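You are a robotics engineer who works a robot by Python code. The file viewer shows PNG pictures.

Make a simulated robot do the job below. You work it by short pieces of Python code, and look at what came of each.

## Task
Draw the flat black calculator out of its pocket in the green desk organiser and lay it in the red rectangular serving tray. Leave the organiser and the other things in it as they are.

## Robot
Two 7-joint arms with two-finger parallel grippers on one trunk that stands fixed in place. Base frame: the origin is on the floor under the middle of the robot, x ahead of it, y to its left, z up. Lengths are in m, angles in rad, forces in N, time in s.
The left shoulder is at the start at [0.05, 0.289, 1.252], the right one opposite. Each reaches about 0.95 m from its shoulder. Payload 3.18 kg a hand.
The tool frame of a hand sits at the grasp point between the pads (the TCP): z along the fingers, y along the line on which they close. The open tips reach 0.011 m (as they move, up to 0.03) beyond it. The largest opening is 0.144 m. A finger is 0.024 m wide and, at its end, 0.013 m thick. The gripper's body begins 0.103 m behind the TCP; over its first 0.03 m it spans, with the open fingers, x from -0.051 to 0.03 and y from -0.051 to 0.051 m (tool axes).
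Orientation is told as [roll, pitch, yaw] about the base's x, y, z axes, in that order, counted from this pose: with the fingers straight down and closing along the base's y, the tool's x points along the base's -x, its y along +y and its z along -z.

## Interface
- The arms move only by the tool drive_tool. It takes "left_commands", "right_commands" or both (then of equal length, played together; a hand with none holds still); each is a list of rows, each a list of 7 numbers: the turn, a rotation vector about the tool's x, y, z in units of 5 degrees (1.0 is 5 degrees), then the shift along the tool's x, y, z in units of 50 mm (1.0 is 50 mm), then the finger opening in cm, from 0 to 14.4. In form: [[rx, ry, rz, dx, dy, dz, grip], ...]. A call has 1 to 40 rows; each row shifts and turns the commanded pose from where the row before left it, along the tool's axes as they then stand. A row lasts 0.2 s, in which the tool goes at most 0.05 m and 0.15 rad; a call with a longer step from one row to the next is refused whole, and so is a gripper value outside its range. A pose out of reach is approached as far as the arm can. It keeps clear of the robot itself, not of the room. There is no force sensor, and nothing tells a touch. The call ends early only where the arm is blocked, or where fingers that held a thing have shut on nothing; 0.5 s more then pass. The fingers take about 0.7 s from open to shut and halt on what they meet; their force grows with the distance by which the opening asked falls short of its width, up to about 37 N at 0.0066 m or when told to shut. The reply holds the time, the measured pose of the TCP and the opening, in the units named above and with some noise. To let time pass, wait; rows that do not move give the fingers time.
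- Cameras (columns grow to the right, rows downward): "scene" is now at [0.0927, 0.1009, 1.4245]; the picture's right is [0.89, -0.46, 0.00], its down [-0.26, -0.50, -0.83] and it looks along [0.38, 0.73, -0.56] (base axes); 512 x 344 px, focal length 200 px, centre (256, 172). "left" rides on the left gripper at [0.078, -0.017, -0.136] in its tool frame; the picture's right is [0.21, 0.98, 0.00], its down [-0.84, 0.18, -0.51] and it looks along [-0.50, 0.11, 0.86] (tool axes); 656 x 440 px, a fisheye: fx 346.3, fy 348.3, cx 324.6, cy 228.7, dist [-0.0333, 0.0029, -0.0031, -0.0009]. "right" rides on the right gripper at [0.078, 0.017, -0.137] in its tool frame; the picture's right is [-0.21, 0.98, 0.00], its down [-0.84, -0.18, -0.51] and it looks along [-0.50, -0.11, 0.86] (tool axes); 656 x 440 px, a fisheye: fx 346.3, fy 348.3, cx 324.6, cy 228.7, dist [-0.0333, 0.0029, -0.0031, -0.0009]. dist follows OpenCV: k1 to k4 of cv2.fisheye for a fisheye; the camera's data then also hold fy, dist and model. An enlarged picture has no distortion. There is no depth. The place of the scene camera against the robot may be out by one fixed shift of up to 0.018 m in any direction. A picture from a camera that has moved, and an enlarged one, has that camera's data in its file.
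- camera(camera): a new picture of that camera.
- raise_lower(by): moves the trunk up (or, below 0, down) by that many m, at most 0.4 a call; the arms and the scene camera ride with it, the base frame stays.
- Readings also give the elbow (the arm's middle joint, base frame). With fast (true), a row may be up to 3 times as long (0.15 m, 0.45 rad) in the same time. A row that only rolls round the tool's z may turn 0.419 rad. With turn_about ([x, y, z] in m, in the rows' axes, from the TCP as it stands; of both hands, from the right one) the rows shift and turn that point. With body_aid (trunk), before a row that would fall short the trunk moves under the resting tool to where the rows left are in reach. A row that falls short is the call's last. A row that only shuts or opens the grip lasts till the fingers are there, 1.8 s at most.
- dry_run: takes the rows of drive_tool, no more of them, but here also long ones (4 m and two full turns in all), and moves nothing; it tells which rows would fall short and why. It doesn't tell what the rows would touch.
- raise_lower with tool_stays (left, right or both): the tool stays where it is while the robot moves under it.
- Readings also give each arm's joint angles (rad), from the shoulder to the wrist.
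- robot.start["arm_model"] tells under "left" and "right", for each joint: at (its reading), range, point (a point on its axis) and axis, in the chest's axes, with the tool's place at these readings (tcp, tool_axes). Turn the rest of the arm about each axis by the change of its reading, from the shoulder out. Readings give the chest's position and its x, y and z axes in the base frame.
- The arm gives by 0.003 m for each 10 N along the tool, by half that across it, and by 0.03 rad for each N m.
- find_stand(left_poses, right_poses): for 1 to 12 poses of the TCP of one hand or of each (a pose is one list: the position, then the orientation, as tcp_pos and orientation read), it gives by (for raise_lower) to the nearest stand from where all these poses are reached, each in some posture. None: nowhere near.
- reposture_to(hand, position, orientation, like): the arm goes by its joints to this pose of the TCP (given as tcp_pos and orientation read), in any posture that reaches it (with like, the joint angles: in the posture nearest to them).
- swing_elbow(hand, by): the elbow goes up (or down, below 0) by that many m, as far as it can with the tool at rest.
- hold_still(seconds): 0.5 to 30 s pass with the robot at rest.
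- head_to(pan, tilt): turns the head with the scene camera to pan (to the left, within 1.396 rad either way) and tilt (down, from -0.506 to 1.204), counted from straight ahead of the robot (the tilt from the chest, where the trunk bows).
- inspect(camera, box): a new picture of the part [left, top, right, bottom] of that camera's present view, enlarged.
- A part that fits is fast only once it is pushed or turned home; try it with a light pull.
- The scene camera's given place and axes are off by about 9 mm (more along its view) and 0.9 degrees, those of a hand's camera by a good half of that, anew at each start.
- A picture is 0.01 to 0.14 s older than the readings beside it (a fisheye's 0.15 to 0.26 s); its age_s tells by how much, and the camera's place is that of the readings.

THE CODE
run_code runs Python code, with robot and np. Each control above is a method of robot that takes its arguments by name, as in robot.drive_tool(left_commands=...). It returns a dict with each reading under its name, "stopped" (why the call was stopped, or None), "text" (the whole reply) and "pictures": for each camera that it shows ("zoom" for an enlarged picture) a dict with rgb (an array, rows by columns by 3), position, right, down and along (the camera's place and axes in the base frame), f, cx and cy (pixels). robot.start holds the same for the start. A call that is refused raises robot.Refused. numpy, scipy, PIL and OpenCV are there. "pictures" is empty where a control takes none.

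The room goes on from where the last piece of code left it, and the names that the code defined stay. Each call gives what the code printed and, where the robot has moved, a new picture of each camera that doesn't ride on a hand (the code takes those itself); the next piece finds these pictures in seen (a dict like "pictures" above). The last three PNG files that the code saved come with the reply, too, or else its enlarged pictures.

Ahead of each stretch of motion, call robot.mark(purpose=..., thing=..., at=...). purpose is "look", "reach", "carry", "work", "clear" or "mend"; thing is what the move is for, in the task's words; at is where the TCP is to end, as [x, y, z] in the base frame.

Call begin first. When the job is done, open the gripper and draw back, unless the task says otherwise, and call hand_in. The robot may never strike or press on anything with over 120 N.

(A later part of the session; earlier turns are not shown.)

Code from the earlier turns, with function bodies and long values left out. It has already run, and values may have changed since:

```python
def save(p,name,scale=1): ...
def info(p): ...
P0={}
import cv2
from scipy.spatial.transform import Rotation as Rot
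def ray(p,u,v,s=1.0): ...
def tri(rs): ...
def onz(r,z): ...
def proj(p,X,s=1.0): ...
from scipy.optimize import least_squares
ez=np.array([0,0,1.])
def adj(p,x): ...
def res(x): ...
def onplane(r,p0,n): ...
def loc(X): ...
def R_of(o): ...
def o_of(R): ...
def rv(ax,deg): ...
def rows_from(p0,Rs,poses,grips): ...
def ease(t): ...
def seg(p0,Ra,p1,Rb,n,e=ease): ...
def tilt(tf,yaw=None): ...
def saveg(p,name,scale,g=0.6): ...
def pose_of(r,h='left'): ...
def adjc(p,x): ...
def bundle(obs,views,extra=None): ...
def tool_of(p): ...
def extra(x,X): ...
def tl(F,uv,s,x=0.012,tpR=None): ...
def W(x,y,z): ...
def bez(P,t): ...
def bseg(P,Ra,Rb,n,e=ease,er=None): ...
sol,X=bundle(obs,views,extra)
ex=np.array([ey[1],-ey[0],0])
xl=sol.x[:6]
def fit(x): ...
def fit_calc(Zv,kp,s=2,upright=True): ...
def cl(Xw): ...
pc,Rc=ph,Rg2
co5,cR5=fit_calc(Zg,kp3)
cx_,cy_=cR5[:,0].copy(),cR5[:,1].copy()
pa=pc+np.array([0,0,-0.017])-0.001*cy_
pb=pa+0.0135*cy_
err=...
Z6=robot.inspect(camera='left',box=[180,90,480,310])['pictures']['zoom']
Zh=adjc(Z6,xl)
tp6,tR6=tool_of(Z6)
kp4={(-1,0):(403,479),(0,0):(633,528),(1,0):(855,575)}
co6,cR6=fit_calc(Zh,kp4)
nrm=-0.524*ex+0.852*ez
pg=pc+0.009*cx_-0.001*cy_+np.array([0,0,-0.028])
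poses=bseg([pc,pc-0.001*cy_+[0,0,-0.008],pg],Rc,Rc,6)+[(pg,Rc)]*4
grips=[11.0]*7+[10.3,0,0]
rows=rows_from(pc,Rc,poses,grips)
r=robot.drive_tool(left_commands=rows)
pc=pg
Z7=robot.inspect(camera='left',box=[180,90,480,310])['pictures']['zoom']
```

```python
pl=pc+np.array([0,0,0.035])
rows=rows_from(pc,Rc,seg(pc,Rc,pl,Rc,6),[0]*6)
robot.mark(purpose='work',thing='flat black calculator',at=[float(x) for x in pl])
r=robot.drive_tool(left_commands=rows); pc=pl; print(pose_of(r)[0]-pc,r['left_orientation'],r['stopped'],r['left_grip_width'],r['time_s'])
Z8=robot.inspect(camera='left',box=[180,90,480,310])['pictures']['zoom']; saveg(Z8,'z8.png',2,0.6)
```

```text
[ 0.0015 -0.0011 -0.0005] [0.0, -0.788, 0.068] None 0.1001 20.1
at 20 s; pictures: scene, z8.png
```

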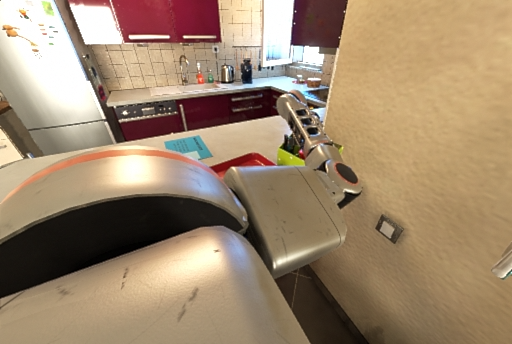

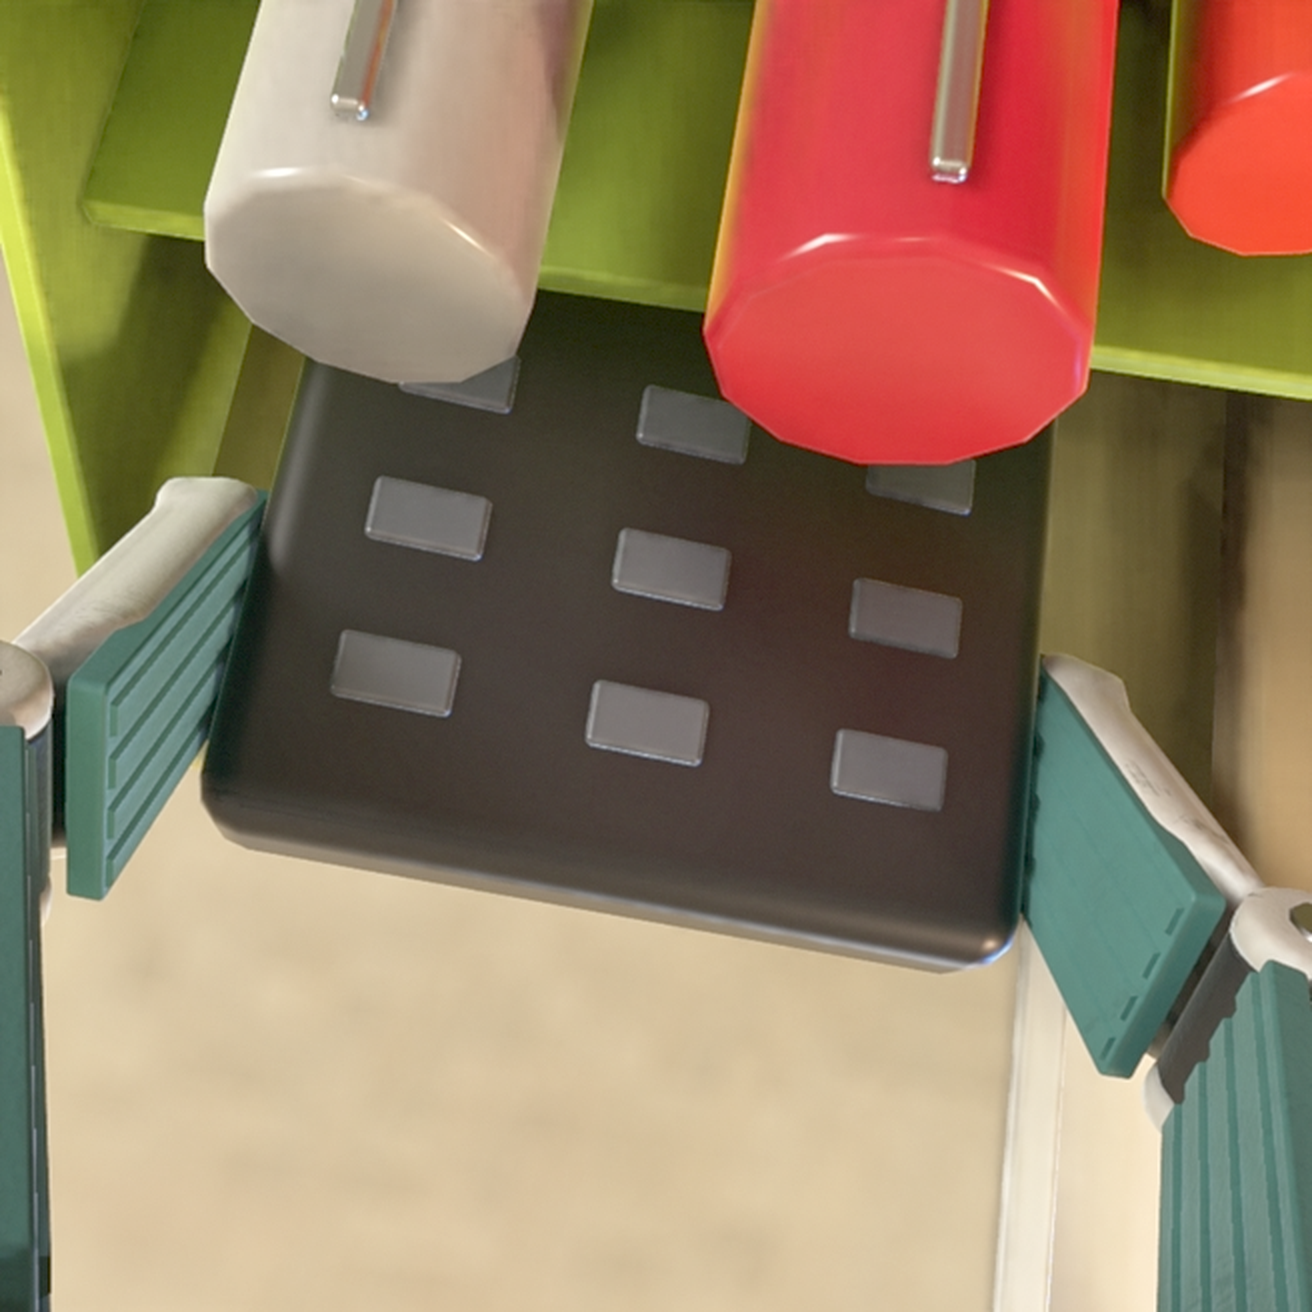

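```python
pl=pc+np.array([0,0,0.125])
rows=rows_from(pc,Rc,seg(pc,Rc,pl,Rc,12),[0]*12)
d=robot.dry_run(left_commands=rows)['text']; print(d)
assert d.startswith('every row')
robot.mark(purpose='work',thing='flat black calculator',at=[float(x) for x in pl])
r=robot.drive_tool(left_commands=rows); pc=pl; print(r['text']); print(pose_of(r)[0]-pc); st9=r
P9=robot.camera(camera='left')['pictures']['left']; save(P9,'l9.png',2)
Z9=robot.inspect(camera='left',box=[180,90,480,310])['pictures']['zoom']; saveg(Z9,'z9.png',2,0.6)
```

```text
every row is in reach
time_s: 22.8
left_tcp_pos: [0.6769, 0.6703, 1.189]
left_orientation: [0.0, -0.788, 0.068]
left_grip_width: 0.1001
left_joint angles: [1.447, 0.143, 1.059, 1.314, 1.88, 2.122, 1.367]
left_elbow: [0.4072, 0.3678, 1.2219]
right_tcp_pos: [0.418, 0.0208, 1.2007]
right_orientation: [0.0, -0.001, 0.0]
right_grip_width: 0.1436
right_joint angles: [2.239, 0.133, -1.761, 1.648, -1.452, 1.752, -2.272]
right_elbow: [0.3418, -0.3072, 1.4719]
left joints allow a turn about the tool's z of: [5.061, -1.571]
trunk travel left (down, up): [-0.331, 0.038]
chest position: [0.0313, 0.0004, 1.2513]
chest axes: [[1.0, 0.0, -0.0004], [0.0, 1.0, 0.0], [0.0004, 0.0, 1.0]]
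head pan, tilt: [1.091, 0.599]
[ 0.0005  0.0002 -0.0007]
at 23 s; pictures: scene, l9.png, z9.png
```

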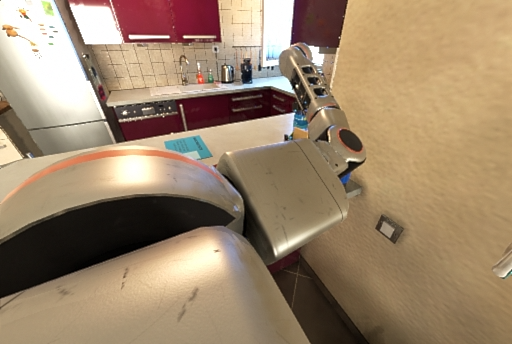

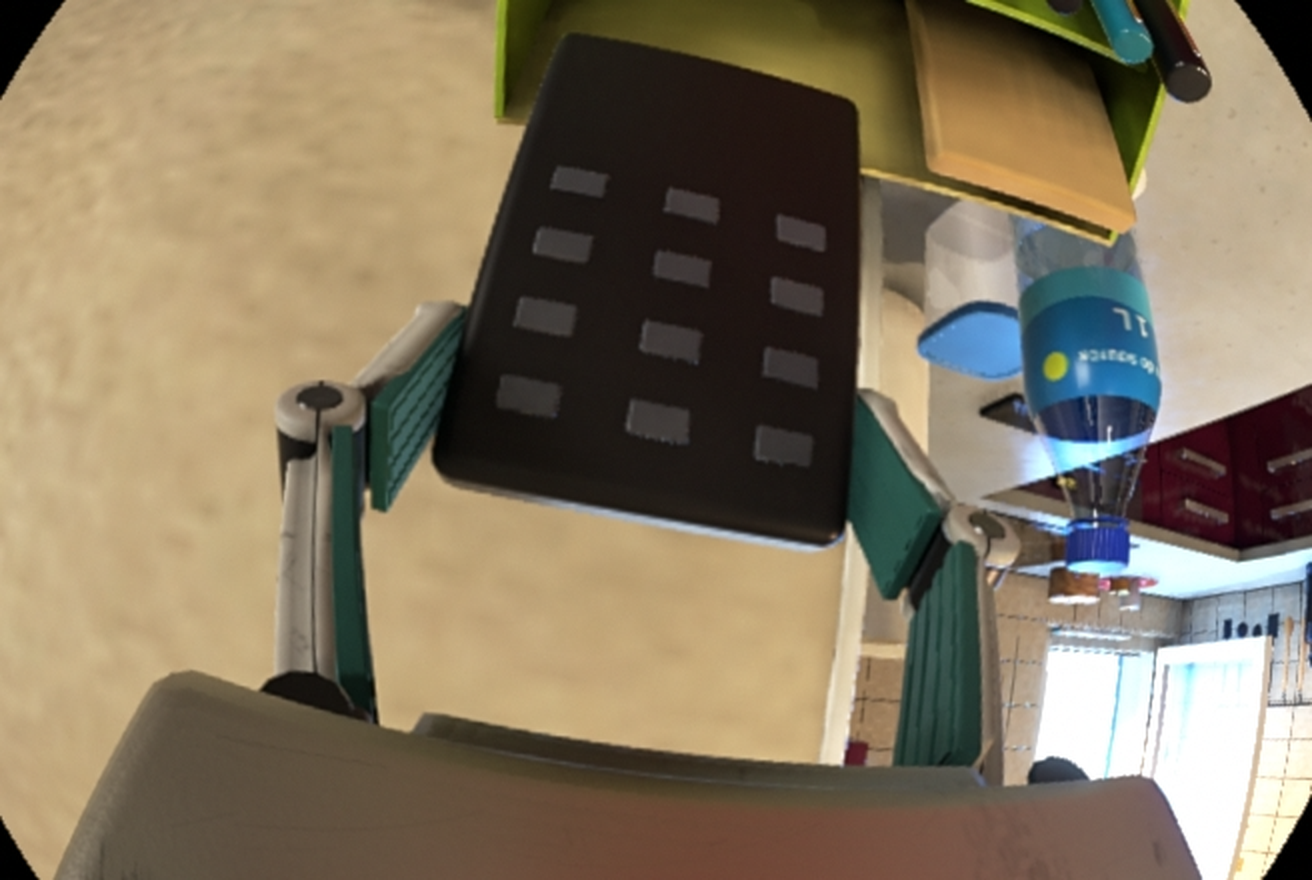

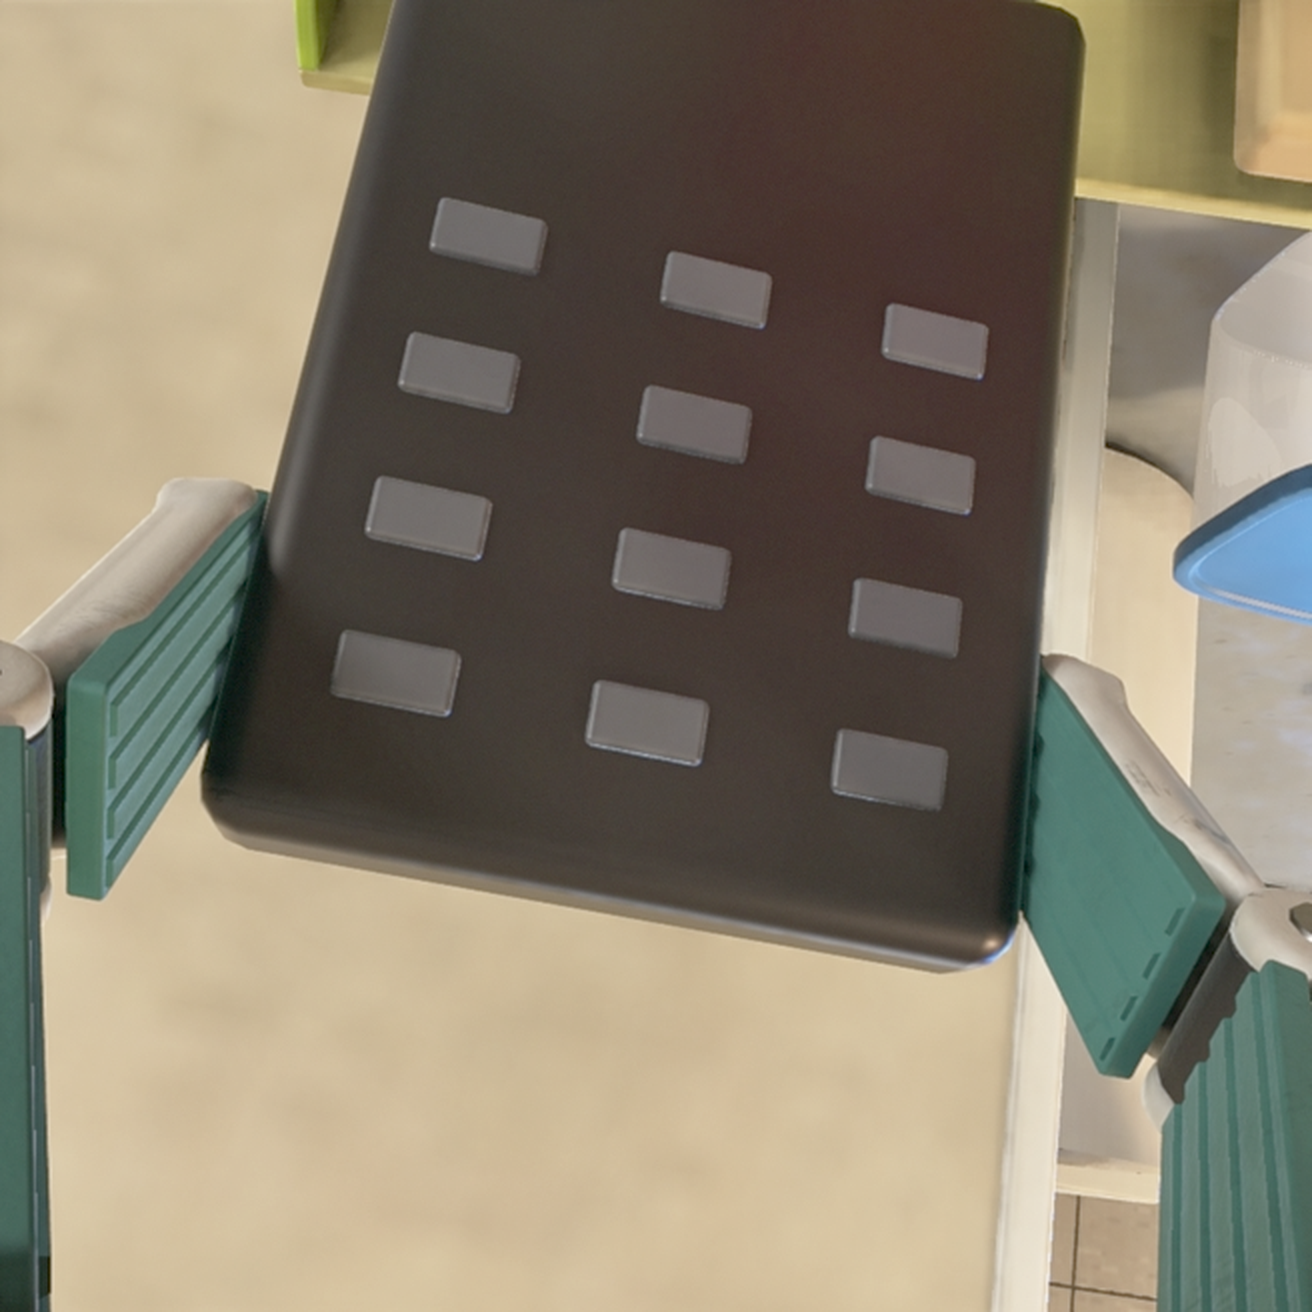

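```python
kp5={(-1,0):(396,673),(0,0):(647,723),(1,0):(889,770),(-1,-1):(428,518),(0,-1):(671,569),(1,-1):(906,618),(-1,-2):(459,372),(0,-2):(695,424),(1,-2):(921,475),(-1,-3):(488,236),(0,-3):(716,290),(1,-3):(935,341)}
def inhand(Zr,kp):
    Zv=adjc(Zr,xl); tp_,tR_=tool_of(Zr); Rn=tilt(45,0).T
    def f(x):
        R=Rn@Rot.from_rotvec(x[3:6]).as_matrix()
        return np.concatenate([proj(Zv,tp_+tR_@(x[:3]+R@[0,i*0.0298,j*x[6]]),2)-uv for (i,j),uv in kp.items()]+[[(x[6]-0.0197)/0.0002]])
    q=least_squares(f,np.array([0,0,0,0,0,0,0.0197])); print(q.x[:3],np.degrees(q.x[3:6]),q.x[6],np.abs(q.fun).max())
    return q.x[:3],Rn@Rot.from_rotvec(q.x[3:6]).as_matrix()
ho,hR=inhand(Z9,kp5)
tp9,tR9=tool_of(P9)
q=onplane(ray(adjc(P9,xl),715,59,2),tp9+tR9@(ho+0.003*hR[:,0]),tR9@hR[:,0]); print('bottom',q,hR.T@(tR9.T@(q-tp9)-ho))
corn=np.array([ho+hR@[a,b,c] for a in (0.001,0.0186) for b in (-0.05,0.05) for c in (0.02,-0.122)])
print('tip corner in calc frame',hR.T@(np.array([-0.012,0,0.023])-ho))
Rp=tilt(-42,9.5); pp=np.array([0.29,0.745,0.965])
n=22
poses=bseg([pc,pc+np.array([-0.17,0.01,0.01]),pp+np.array([0.04,-0.005,0.13]),pp],Rc,Rp,n)
for q,Q in poses:
    c=q+corn@Q.T; i=c[:,2].argmin(); print(q,'low',c[i],'wrist',q-0.251*Q[:,2])
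rows=rows_from(pc,Rc,poses+[(pp-[0,0,0.036],Rp)],[0]*(n+1)); print(np.abs(np.array(rows)).max(0))
print(robot.dry_run(left_commands=rows)['text'])
```

```text
[ 0.002  -0.0004  0.0008] [0.2031 0.5125 0.0291] 0.019814894067277364 0.8883557212547544
bottom [0.6773 0.6699 1.0638] [ 0.003  -0.     -0.1223]
tip corner in calc frame [ 0.0256  0.0003 -0.0056]
[0.6734 0.6703 1.1899] low [0.6925 0.6216 1.0654] wrist [0.498  0.6577 1.369 ]
[0.6645 0.6709 1.1902] low [0.6805 0.6218 1.0655] wrist [0.4939 0.6586 1.3739]
[0.6505 0.672  1.1904] low [0.6615 0.6223 1.0653] wrist [0.4876 0.6603 1.381 ]
[0.6319 0.6738 1.1898] low [0.6282 0.723  1.0644] wrist [0.4798 0.6629 1.3891]
[0.6094 0.6764 1.1879] low [0.5971 0.7246 1.0627] wrist [0.4709 0.6667 1.397 ]
[0.5835 0.6799 1.1843] low [0.5615 0.7269 1.0599] wrist [0.4616 0.6717 1.4035]
[0.5552 0.6844 1.1784] low [0.5225 0.73   1.0559] wrist [0.4525 0.678  1.4074]
[0.5253 0.6898 1.1701] low [0.4811 0.7339 1.0507] wrist [0.4442 0.6855 1.4076]
[0.4946 0.6959 1.1591] low [0.4388 0.7384 1.0441] wrist [0.437  0.6941 1.4034]
[0.464  0.7026 1.1457] low [0.3967 0.7434 1.0363] wrist [0.4313 0.7035 1.3945]
[0.4345 0.7094 1.1299] low [0.3561 0.7486 1.0275] wrist [0.4274 0.7133 1.3807]
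[0.4067 0.7162 1.1121] low [0.318  0.7537 1.0179] wrist [0.4253 0.7232 1.3623]
[0.3814 0.7227 1.0929] low [0.2835 0.7586 1.0077] wrist [0.4251 0.7328 1.3399]
[0.3592 0.7285 1.0729] low [0.2532 0.763  0.9972] wrist [0.4266 0.7417 1.3143]
[0.3402 0.7334 1.0528] low [0.2275 0.7667 0.9868] wrist [0.4295 0.7497 1.2868]
[0.3247 0.7374 1.0331] low [0.2066 0.7695 0.9767] wrist [0.4336 0.7564 1.2585]
[0.3125 0.7404 1.0148] low [0.1904 0.7716 0.9673] wrist [0.4384 0.7619 1.2309]
[0.3035 0.7425 0.9984] low [0.1783 0.7729 0.9589] wrist [0.4434 0.7661 1.2054]
[0.2971 0.7438 0.9846] low [0.1699 0.7737 0.9519] wrist [0.4481 0.7692 1.1835]
[0.293  0.7446 0.974 ] low [0.1645 0.774  0.9465] wrist [0.4521 0.7712 1.1664]
[0.2907 0.7449 0.9673] low [0.1776 0.6754 0.943 ] wrist [0.4547 0.7723 1.1554]
[0.29  0.745 0.965] low [0.1767 0.6754 0.9418] wrist [0.4556 0.7727 1.1515]
[0.0021 1.1821 0.0808 0.6393 0.2084 0.5351 0.    ]
every row is in reach
at 23 s; pictures: scene
```

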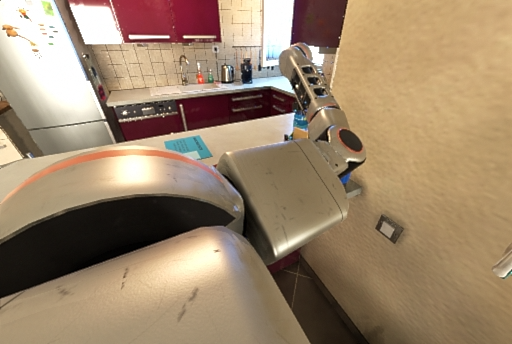

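```python
for pp in [np.array([0.295,0.76,0.965]),np.array([0.29,0.745,0.965])]:
    poses=bseg([pc,pc+np.array([-0.17,0.01,0.025]),pp+np.array([0.04,-0.005,0.13]),pp],Rc,Rp,n)
    d=robot.dry_run(left_commands=rows_from(pc,Rc,poses+[(pp-[0,0,0.04],Rp)],[0]*(n+1)))['text']; print(pp,d)
    if d.startswith('every row'): break
assert d.startswith('every row')
rows=rows_from(pc,Rc,poses,[0]*n)
robot.mark(purpose='carry',thing='flat black calculator',at=[float(x) for x in pp])
r=robot.drive_tool(left_commands=rows); pc,Rc=pp,Rp; print(r['text']); print(pose_of(r)[0]-pc,o_of(Rc)); st10=r
P10=robot.camera(camera='left')['pictures']['left']; save(P10,'l10.png',2)
Z10=robot.inspect(camera='left',box=[180,90,480,310])['pictures']['zoom']; saveg(Z10,'z10.png',2,0.6)
```

```text
[0.295 0.76  0.965] every row is in reach
time_s: 27.7
left_tcp_pos: [0.2959, 0.7594, 0.9645]
left_orientation: [-0.001, 0.727, 0.162]
left_grip_width: 0.1001
left_joint angles: [1.208, 0.429, 1.386, 0.937, 0.415, 2.423, 0.918]
left_elbow: [0.3522, 0.4691, 1.1454]
right_tcp_pos: [0.418, 0.0208, 1.2006]
right_orientation: [0.0, -0.001, 0.0]
right_grip_width: 0.1436
right_joint angles: [2.238, 0.133, -1.763, 1.649, -1.454, 1.749, -2.269]
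right_elbow: [0.3376, -0.3072, 1.4724]
left joints allow a turn about the tool's z of: [4.887, -2.443]
trunk travel left (down, up): [-0.331, 0.038]
chest position: [0.0293, 0.0005, 1.2531]
chest axes: [[1.0, 0.0, -0.0003], [0.0, 1.0, 0.0], [0.0003, 0.0, 1.0]]
head pan, tilt: [1.091, 0.599]
[ 0.0009 -0.0006 -0.0005] [0.     0.733  0.1658]
at 28 s; pictures: scene, l10.png, z10.png
```

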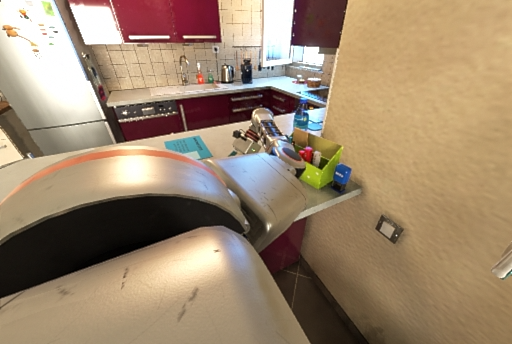

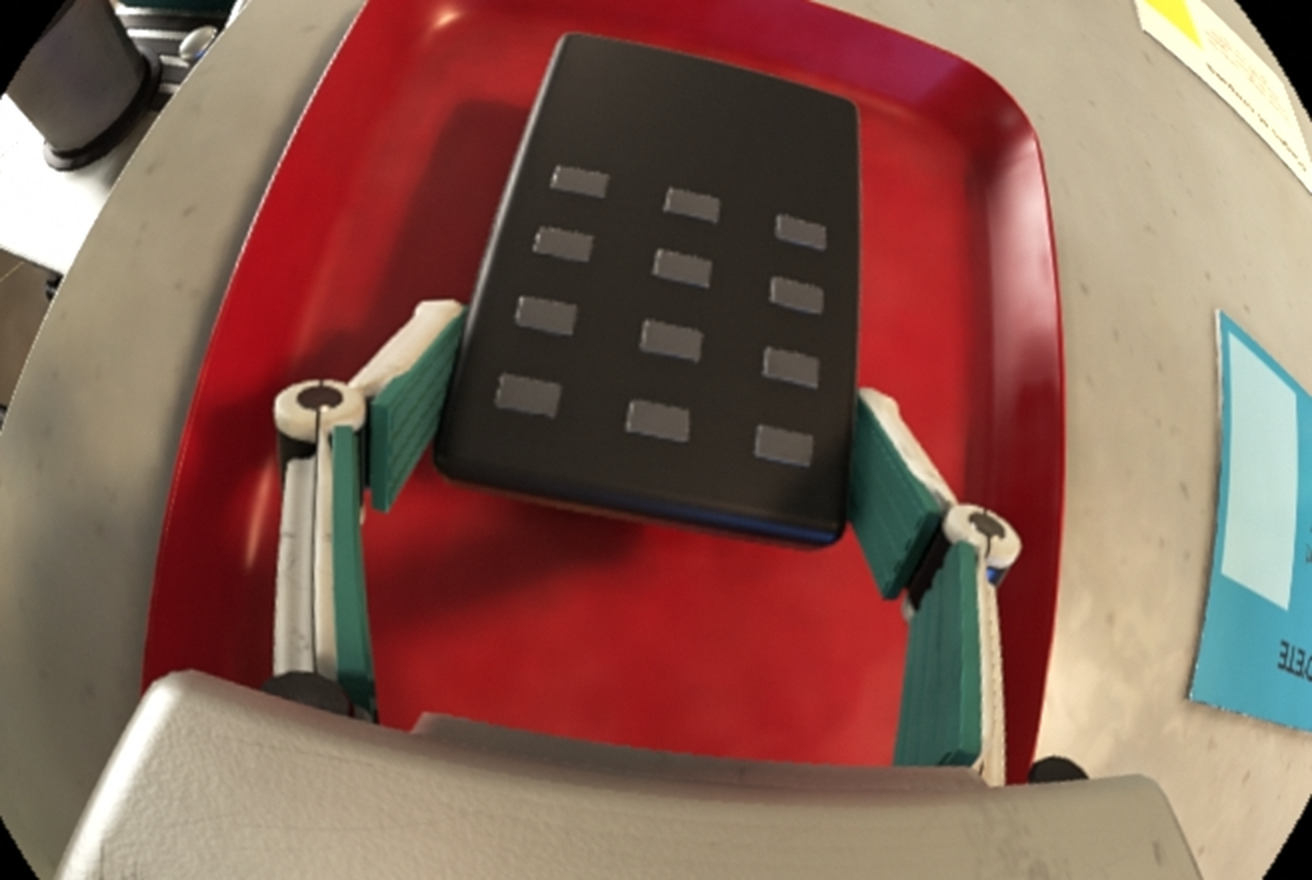

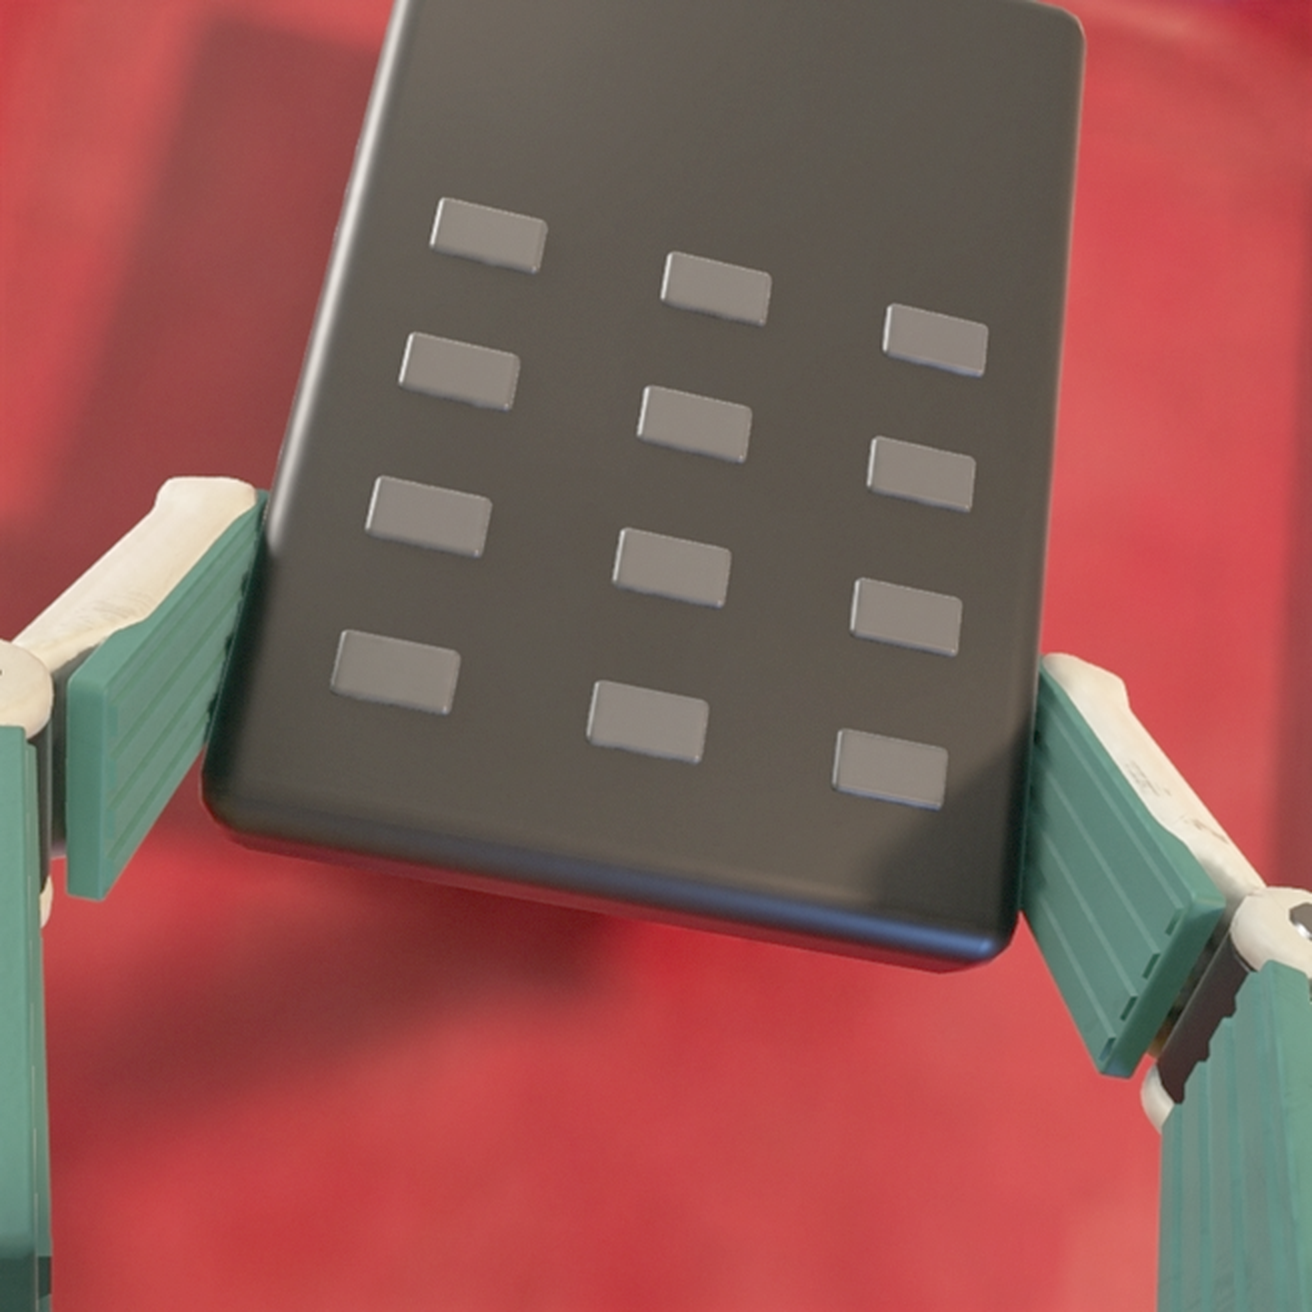

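```python
Pa=adjc(P0['left'],xl); Pb=adjc(P10,xl)
for a,b in [((1086,216),(1217,310)),((1001,435),(1189,699)),((1090,231),(1230,331)),((1036,378),(1222,575)),((1104,399),(1287,609))]:
    print(*tri([ray(Pa,*a,2),ray(Pb,*b,2)]))
from scipy.ndimage import gaussian_filter,map_coordinates
def projN(p,Xs):
    q=Xs-p['position']; c=np.stack([q@p['right'],q@p['down'],q@p['along']],1)
    K=np.array([[p['f'],0,p['cx']],[0,p['fy'],p['cy']],[0,0,1]])
    return cv2.fisheye.distortPoints(np.ascontiguousarray((c[:,:2]/c[:,2:])[None]),K,np.array(p['dist'],float))[0]
for box in [(300,285,440,375),(435,75,478,190)]:
    uu,vv=np.meshgrid(np.arange(box[0],box[2],2),np.arange(box[1],box[3],2))
    D=np.array([ray(Pb,u,v)[1] for u,v in zip(uu.ravel(),vv.ravel())])
    Ib=gaussian_filter(P10['rgb'][...,0].astype(float),1)[vv,uu]; hp=lambda I:gaussian_filter(I,1.2)-gaussian_filter(I,5)
    out=[]
    for z in np.arange(0.892,0.922,0.002):
        uv=projN(Pa,Pb['position']+D*((z-Pb['position'][2])/D[:,2:]))
        Ia=map_coordinates(P0['left']['rgb'][...,0].astype(float),[uv[:,1],uv[:,0]],order=1).reshape(uu.shape)
        out.append((round(float(z),3),round(float(np.corrcoef(hp(Ia).ravel(),hp(Ib).ravel())[0,1]),2)))
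    print(out)
tp10,tR10=tool_of(P10); print(tp10)
print(tp10+corn@tR10.T); print('tip',tp10+tR10@np.array([-0.012,0,0.023]))
```

```text
[0.0942 1.045  0.9026] [0.0016 0.0016]
[0.3077 1.0478 0.9006] [0.0006 0.0006]
[0.1051 1.0528 0.9059] [0.0008 0.0008]
[0.2447 1.0545 0.9046] [0.0016 0.0016]
[0.243  1.1465 0.9024] [0.0016 0.0016]
[(0.892, -0.02), (0.894, -0.01), (0.896, 0.01), (0.898, 0.03), (0.9, 0.07), (0.902, 0.09), (0.904, 0.12), (0.906, 0.13), (0.908, 0.14), (0.91, 0.13), (0.912, 0.12), (0.914, 0.11), (0.916, 0.1), (0.918, 0.09), (0.92, 0.06), (0.922, 0.04)]
[(0.892, 0.77), (0.894, 0.79), (0.896, 0.8), (0.898, 0.82), (0.9, 0.85), (0.902, 0.88), (0.904, 0.9), (0.906, 0.91), (0.908, 0.88), (0.91, 0.83), (0.912, 0.76), (0.914, 0.69), (0.916, 0.62), (0.918, 0.56), (0.92, 0.51), (0.922, 0.48)]
[0.2939 0.7592 0.9652]
[[0.3197 0.7123 0.9659]
 [0.1796 0.6899 0.9586]
 [0.3039 0.8111 0.9659]
 [0.1638 0.7886 0.9586]
 [0.3206 0.7125 0.9483]
 [0.1805 0.69   0.9411]
 [0.3048 0.8112 0.9483]
 [0.1647 0.7888 0.9411]]
tip [0.2877 0.7582 0.94  ]
at 28 s; pictures: none, as the robot has not moved
```

```python
pd=pc+np.array([0.004,0.0007,-0.0335])
rows=rows_from(pc,Rc,seg(pc,Rc,pd,Rc,6,e=lambda t:ease(1-(1-t)**1.25)),[0]*6)
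robot.mark(purpose='carry',thing='flat black calculator',at=[float(x) for x in pd])
r=robot.drive_tool(left_commands=rows); pc=pd; print(pose_of(r)[0]-pc,r['left_orientation'],r['stopped'],r['left_grip_width'],r['time_s'])
P11=robot.camera(camera='left')['pictures']['left']; saveg(P11,'l11.png',2,0.7); print(tool_of(P11)[0])
```

```text
[ 0.0015 -0.0007  0.0005] [0.005, 0.731, 0.164] None 0.1001 29.2
[0.3    0.7608 0.931 ]
at 29 s; pictures: scene, l11.png
```

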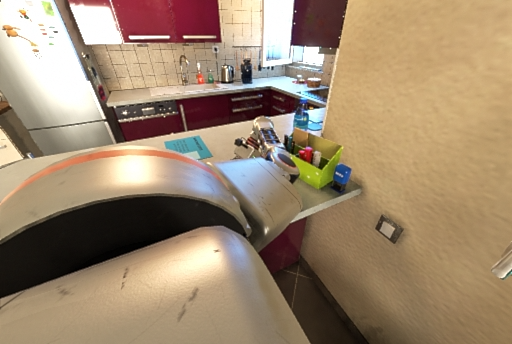

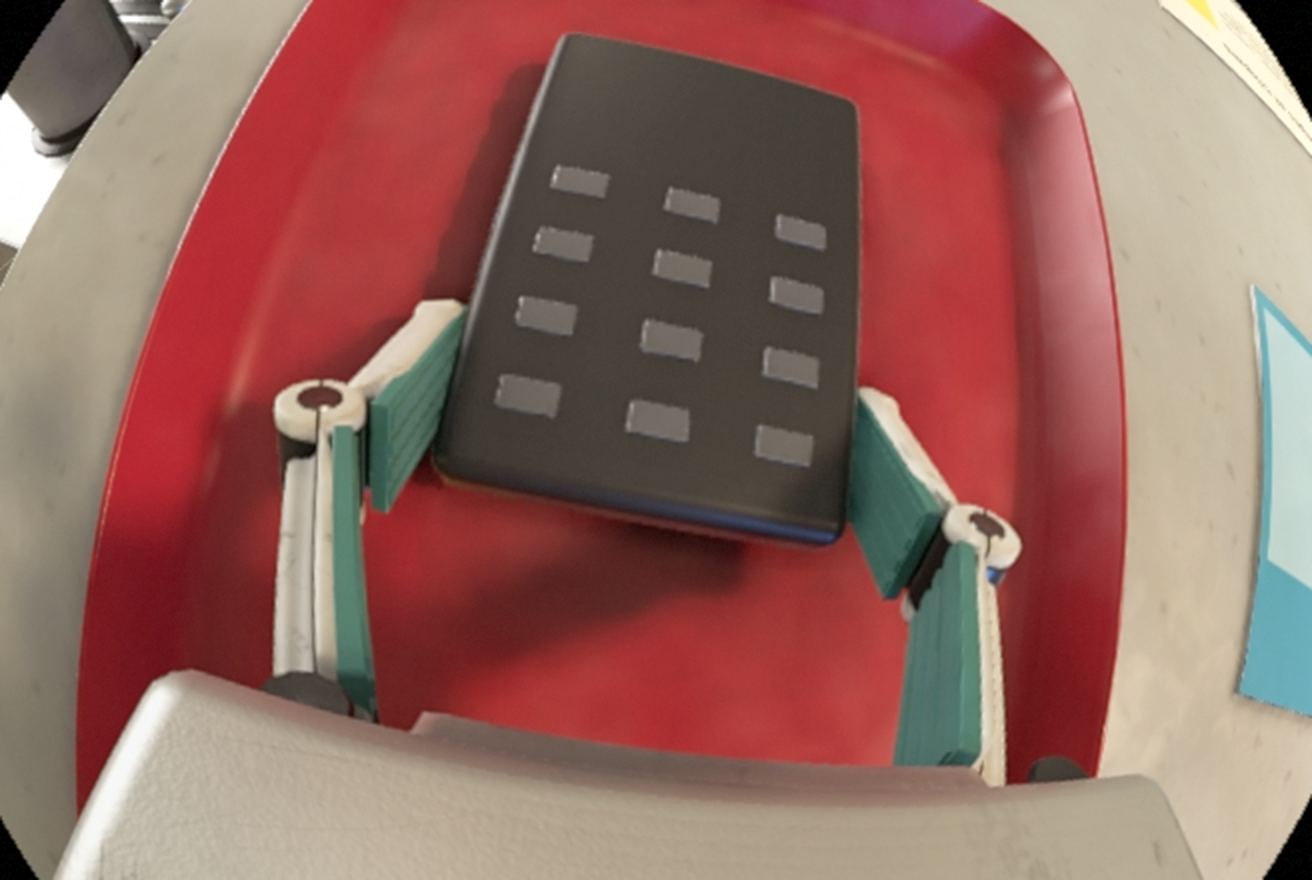

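```python
pu=pc+np.array([0.01,-0.01,0.17]); Ru=tilt(-28,9.5)
poses=[(pc,Rc)]*3+bseg([pc,pc+[0.005,0.001,0.09],pu],Rc,Ru,8)
grips=[10.4,12.5,12.5]+[12.5,13,13.5,14,14.4,14.4,14.4,14.4]
rows=rows_from(pc,Rc,poses,grips)
d=robot.dry_run(left_commands=rows)['text']; print(d)
assert d.startswith('every row')
robot.mark(purpose='clear',thing='flat black calculator',at=[float(x) for x in pu])
r=robot.drive_tool(left_commands=rows); pc,Rc=pu,Ru; print(pose_of(r)[0],r['left_orientation'],r['stopped'],r['left_grip_width'],r['time_s'])
P12=robot.camera(camera='left')['pictures']['left']; save(P12,'l12.png',2)
rs=robot.inspect(camera='scene',box=[275,115,375,205])['pictures']['zoom']; save(rs,'s12.png',2)
rr=robot.inspect(camera='right',box=[560,150,656,280])['pictures']['zoom']; save(rr,'r12.png',1.5)
```

```text
every row is in reach
[0.3085 0.7498 1.1022] [0.0, 0.483, 0.165] None 0.144 32.7
at 33 s; pictures: scene, l12.png, s12.png, r12.png
```

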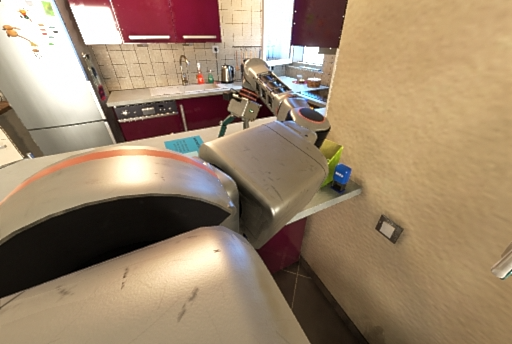

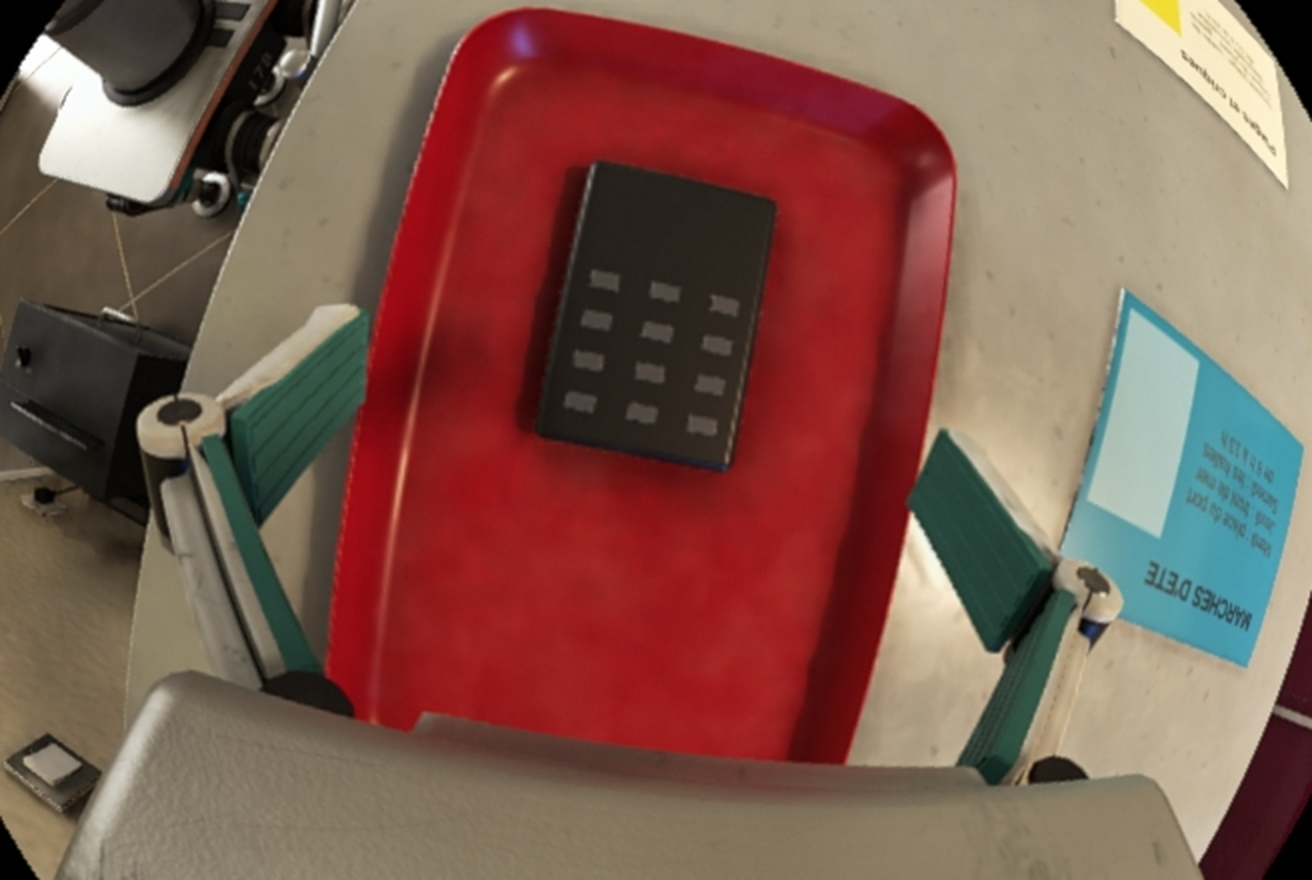

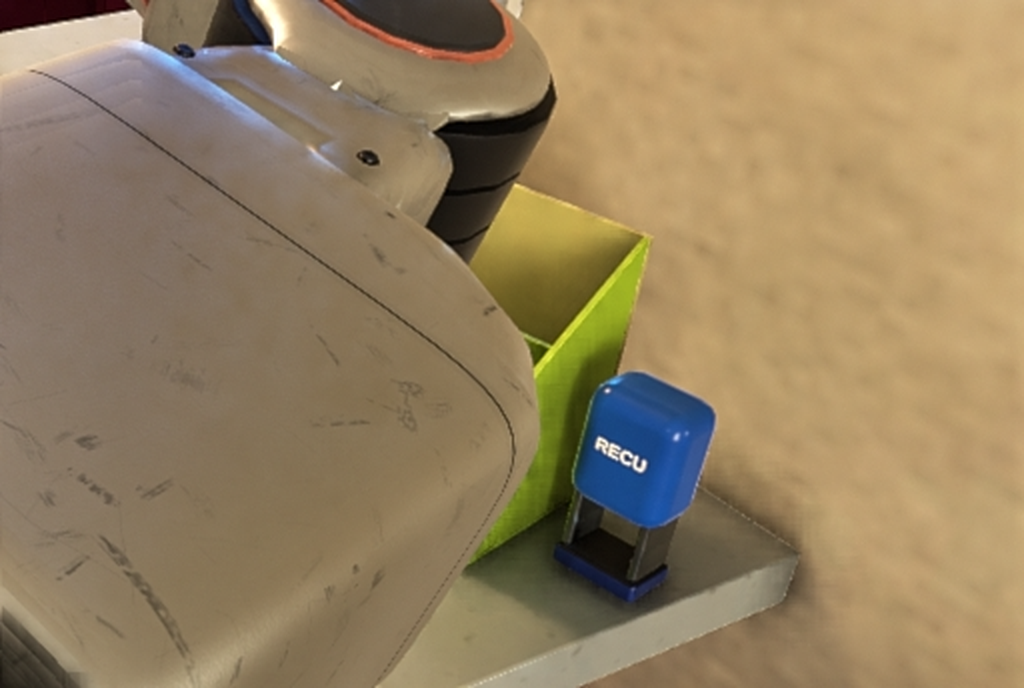

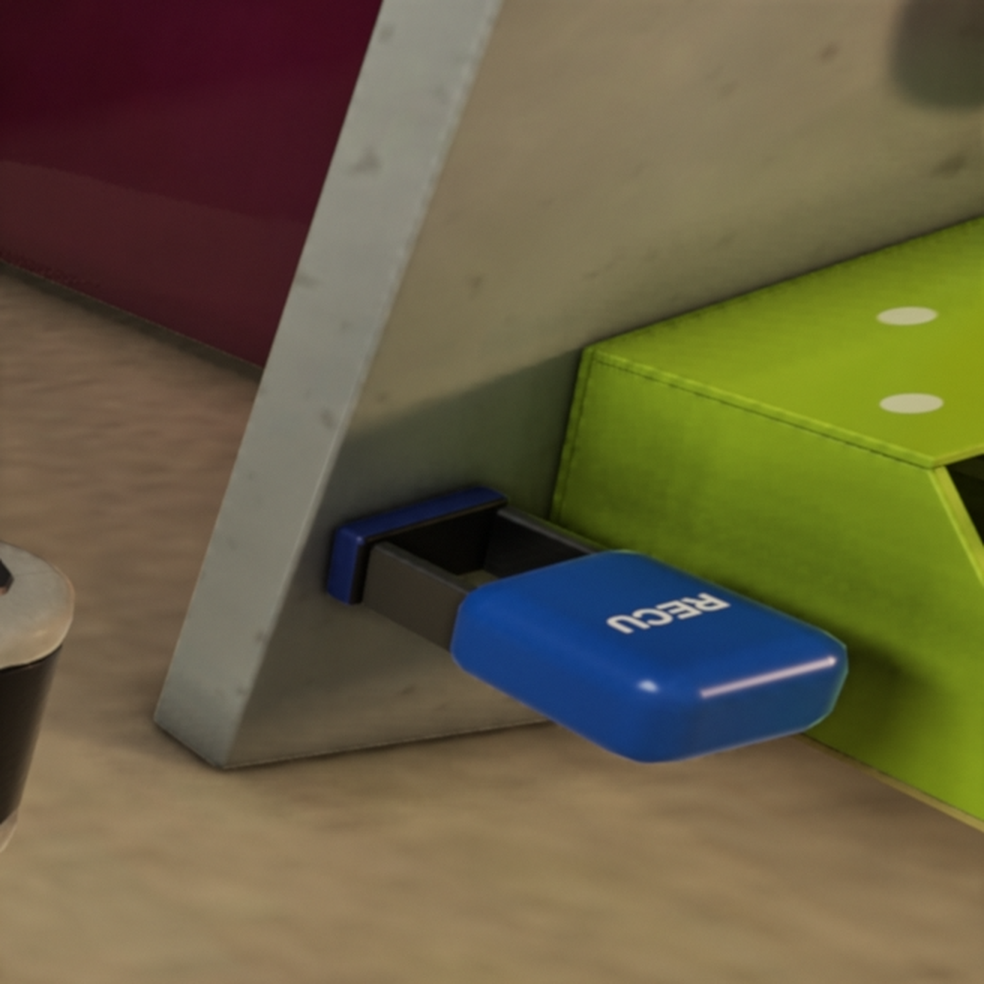

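Request:
hand_in()

```text
Handed in.
```

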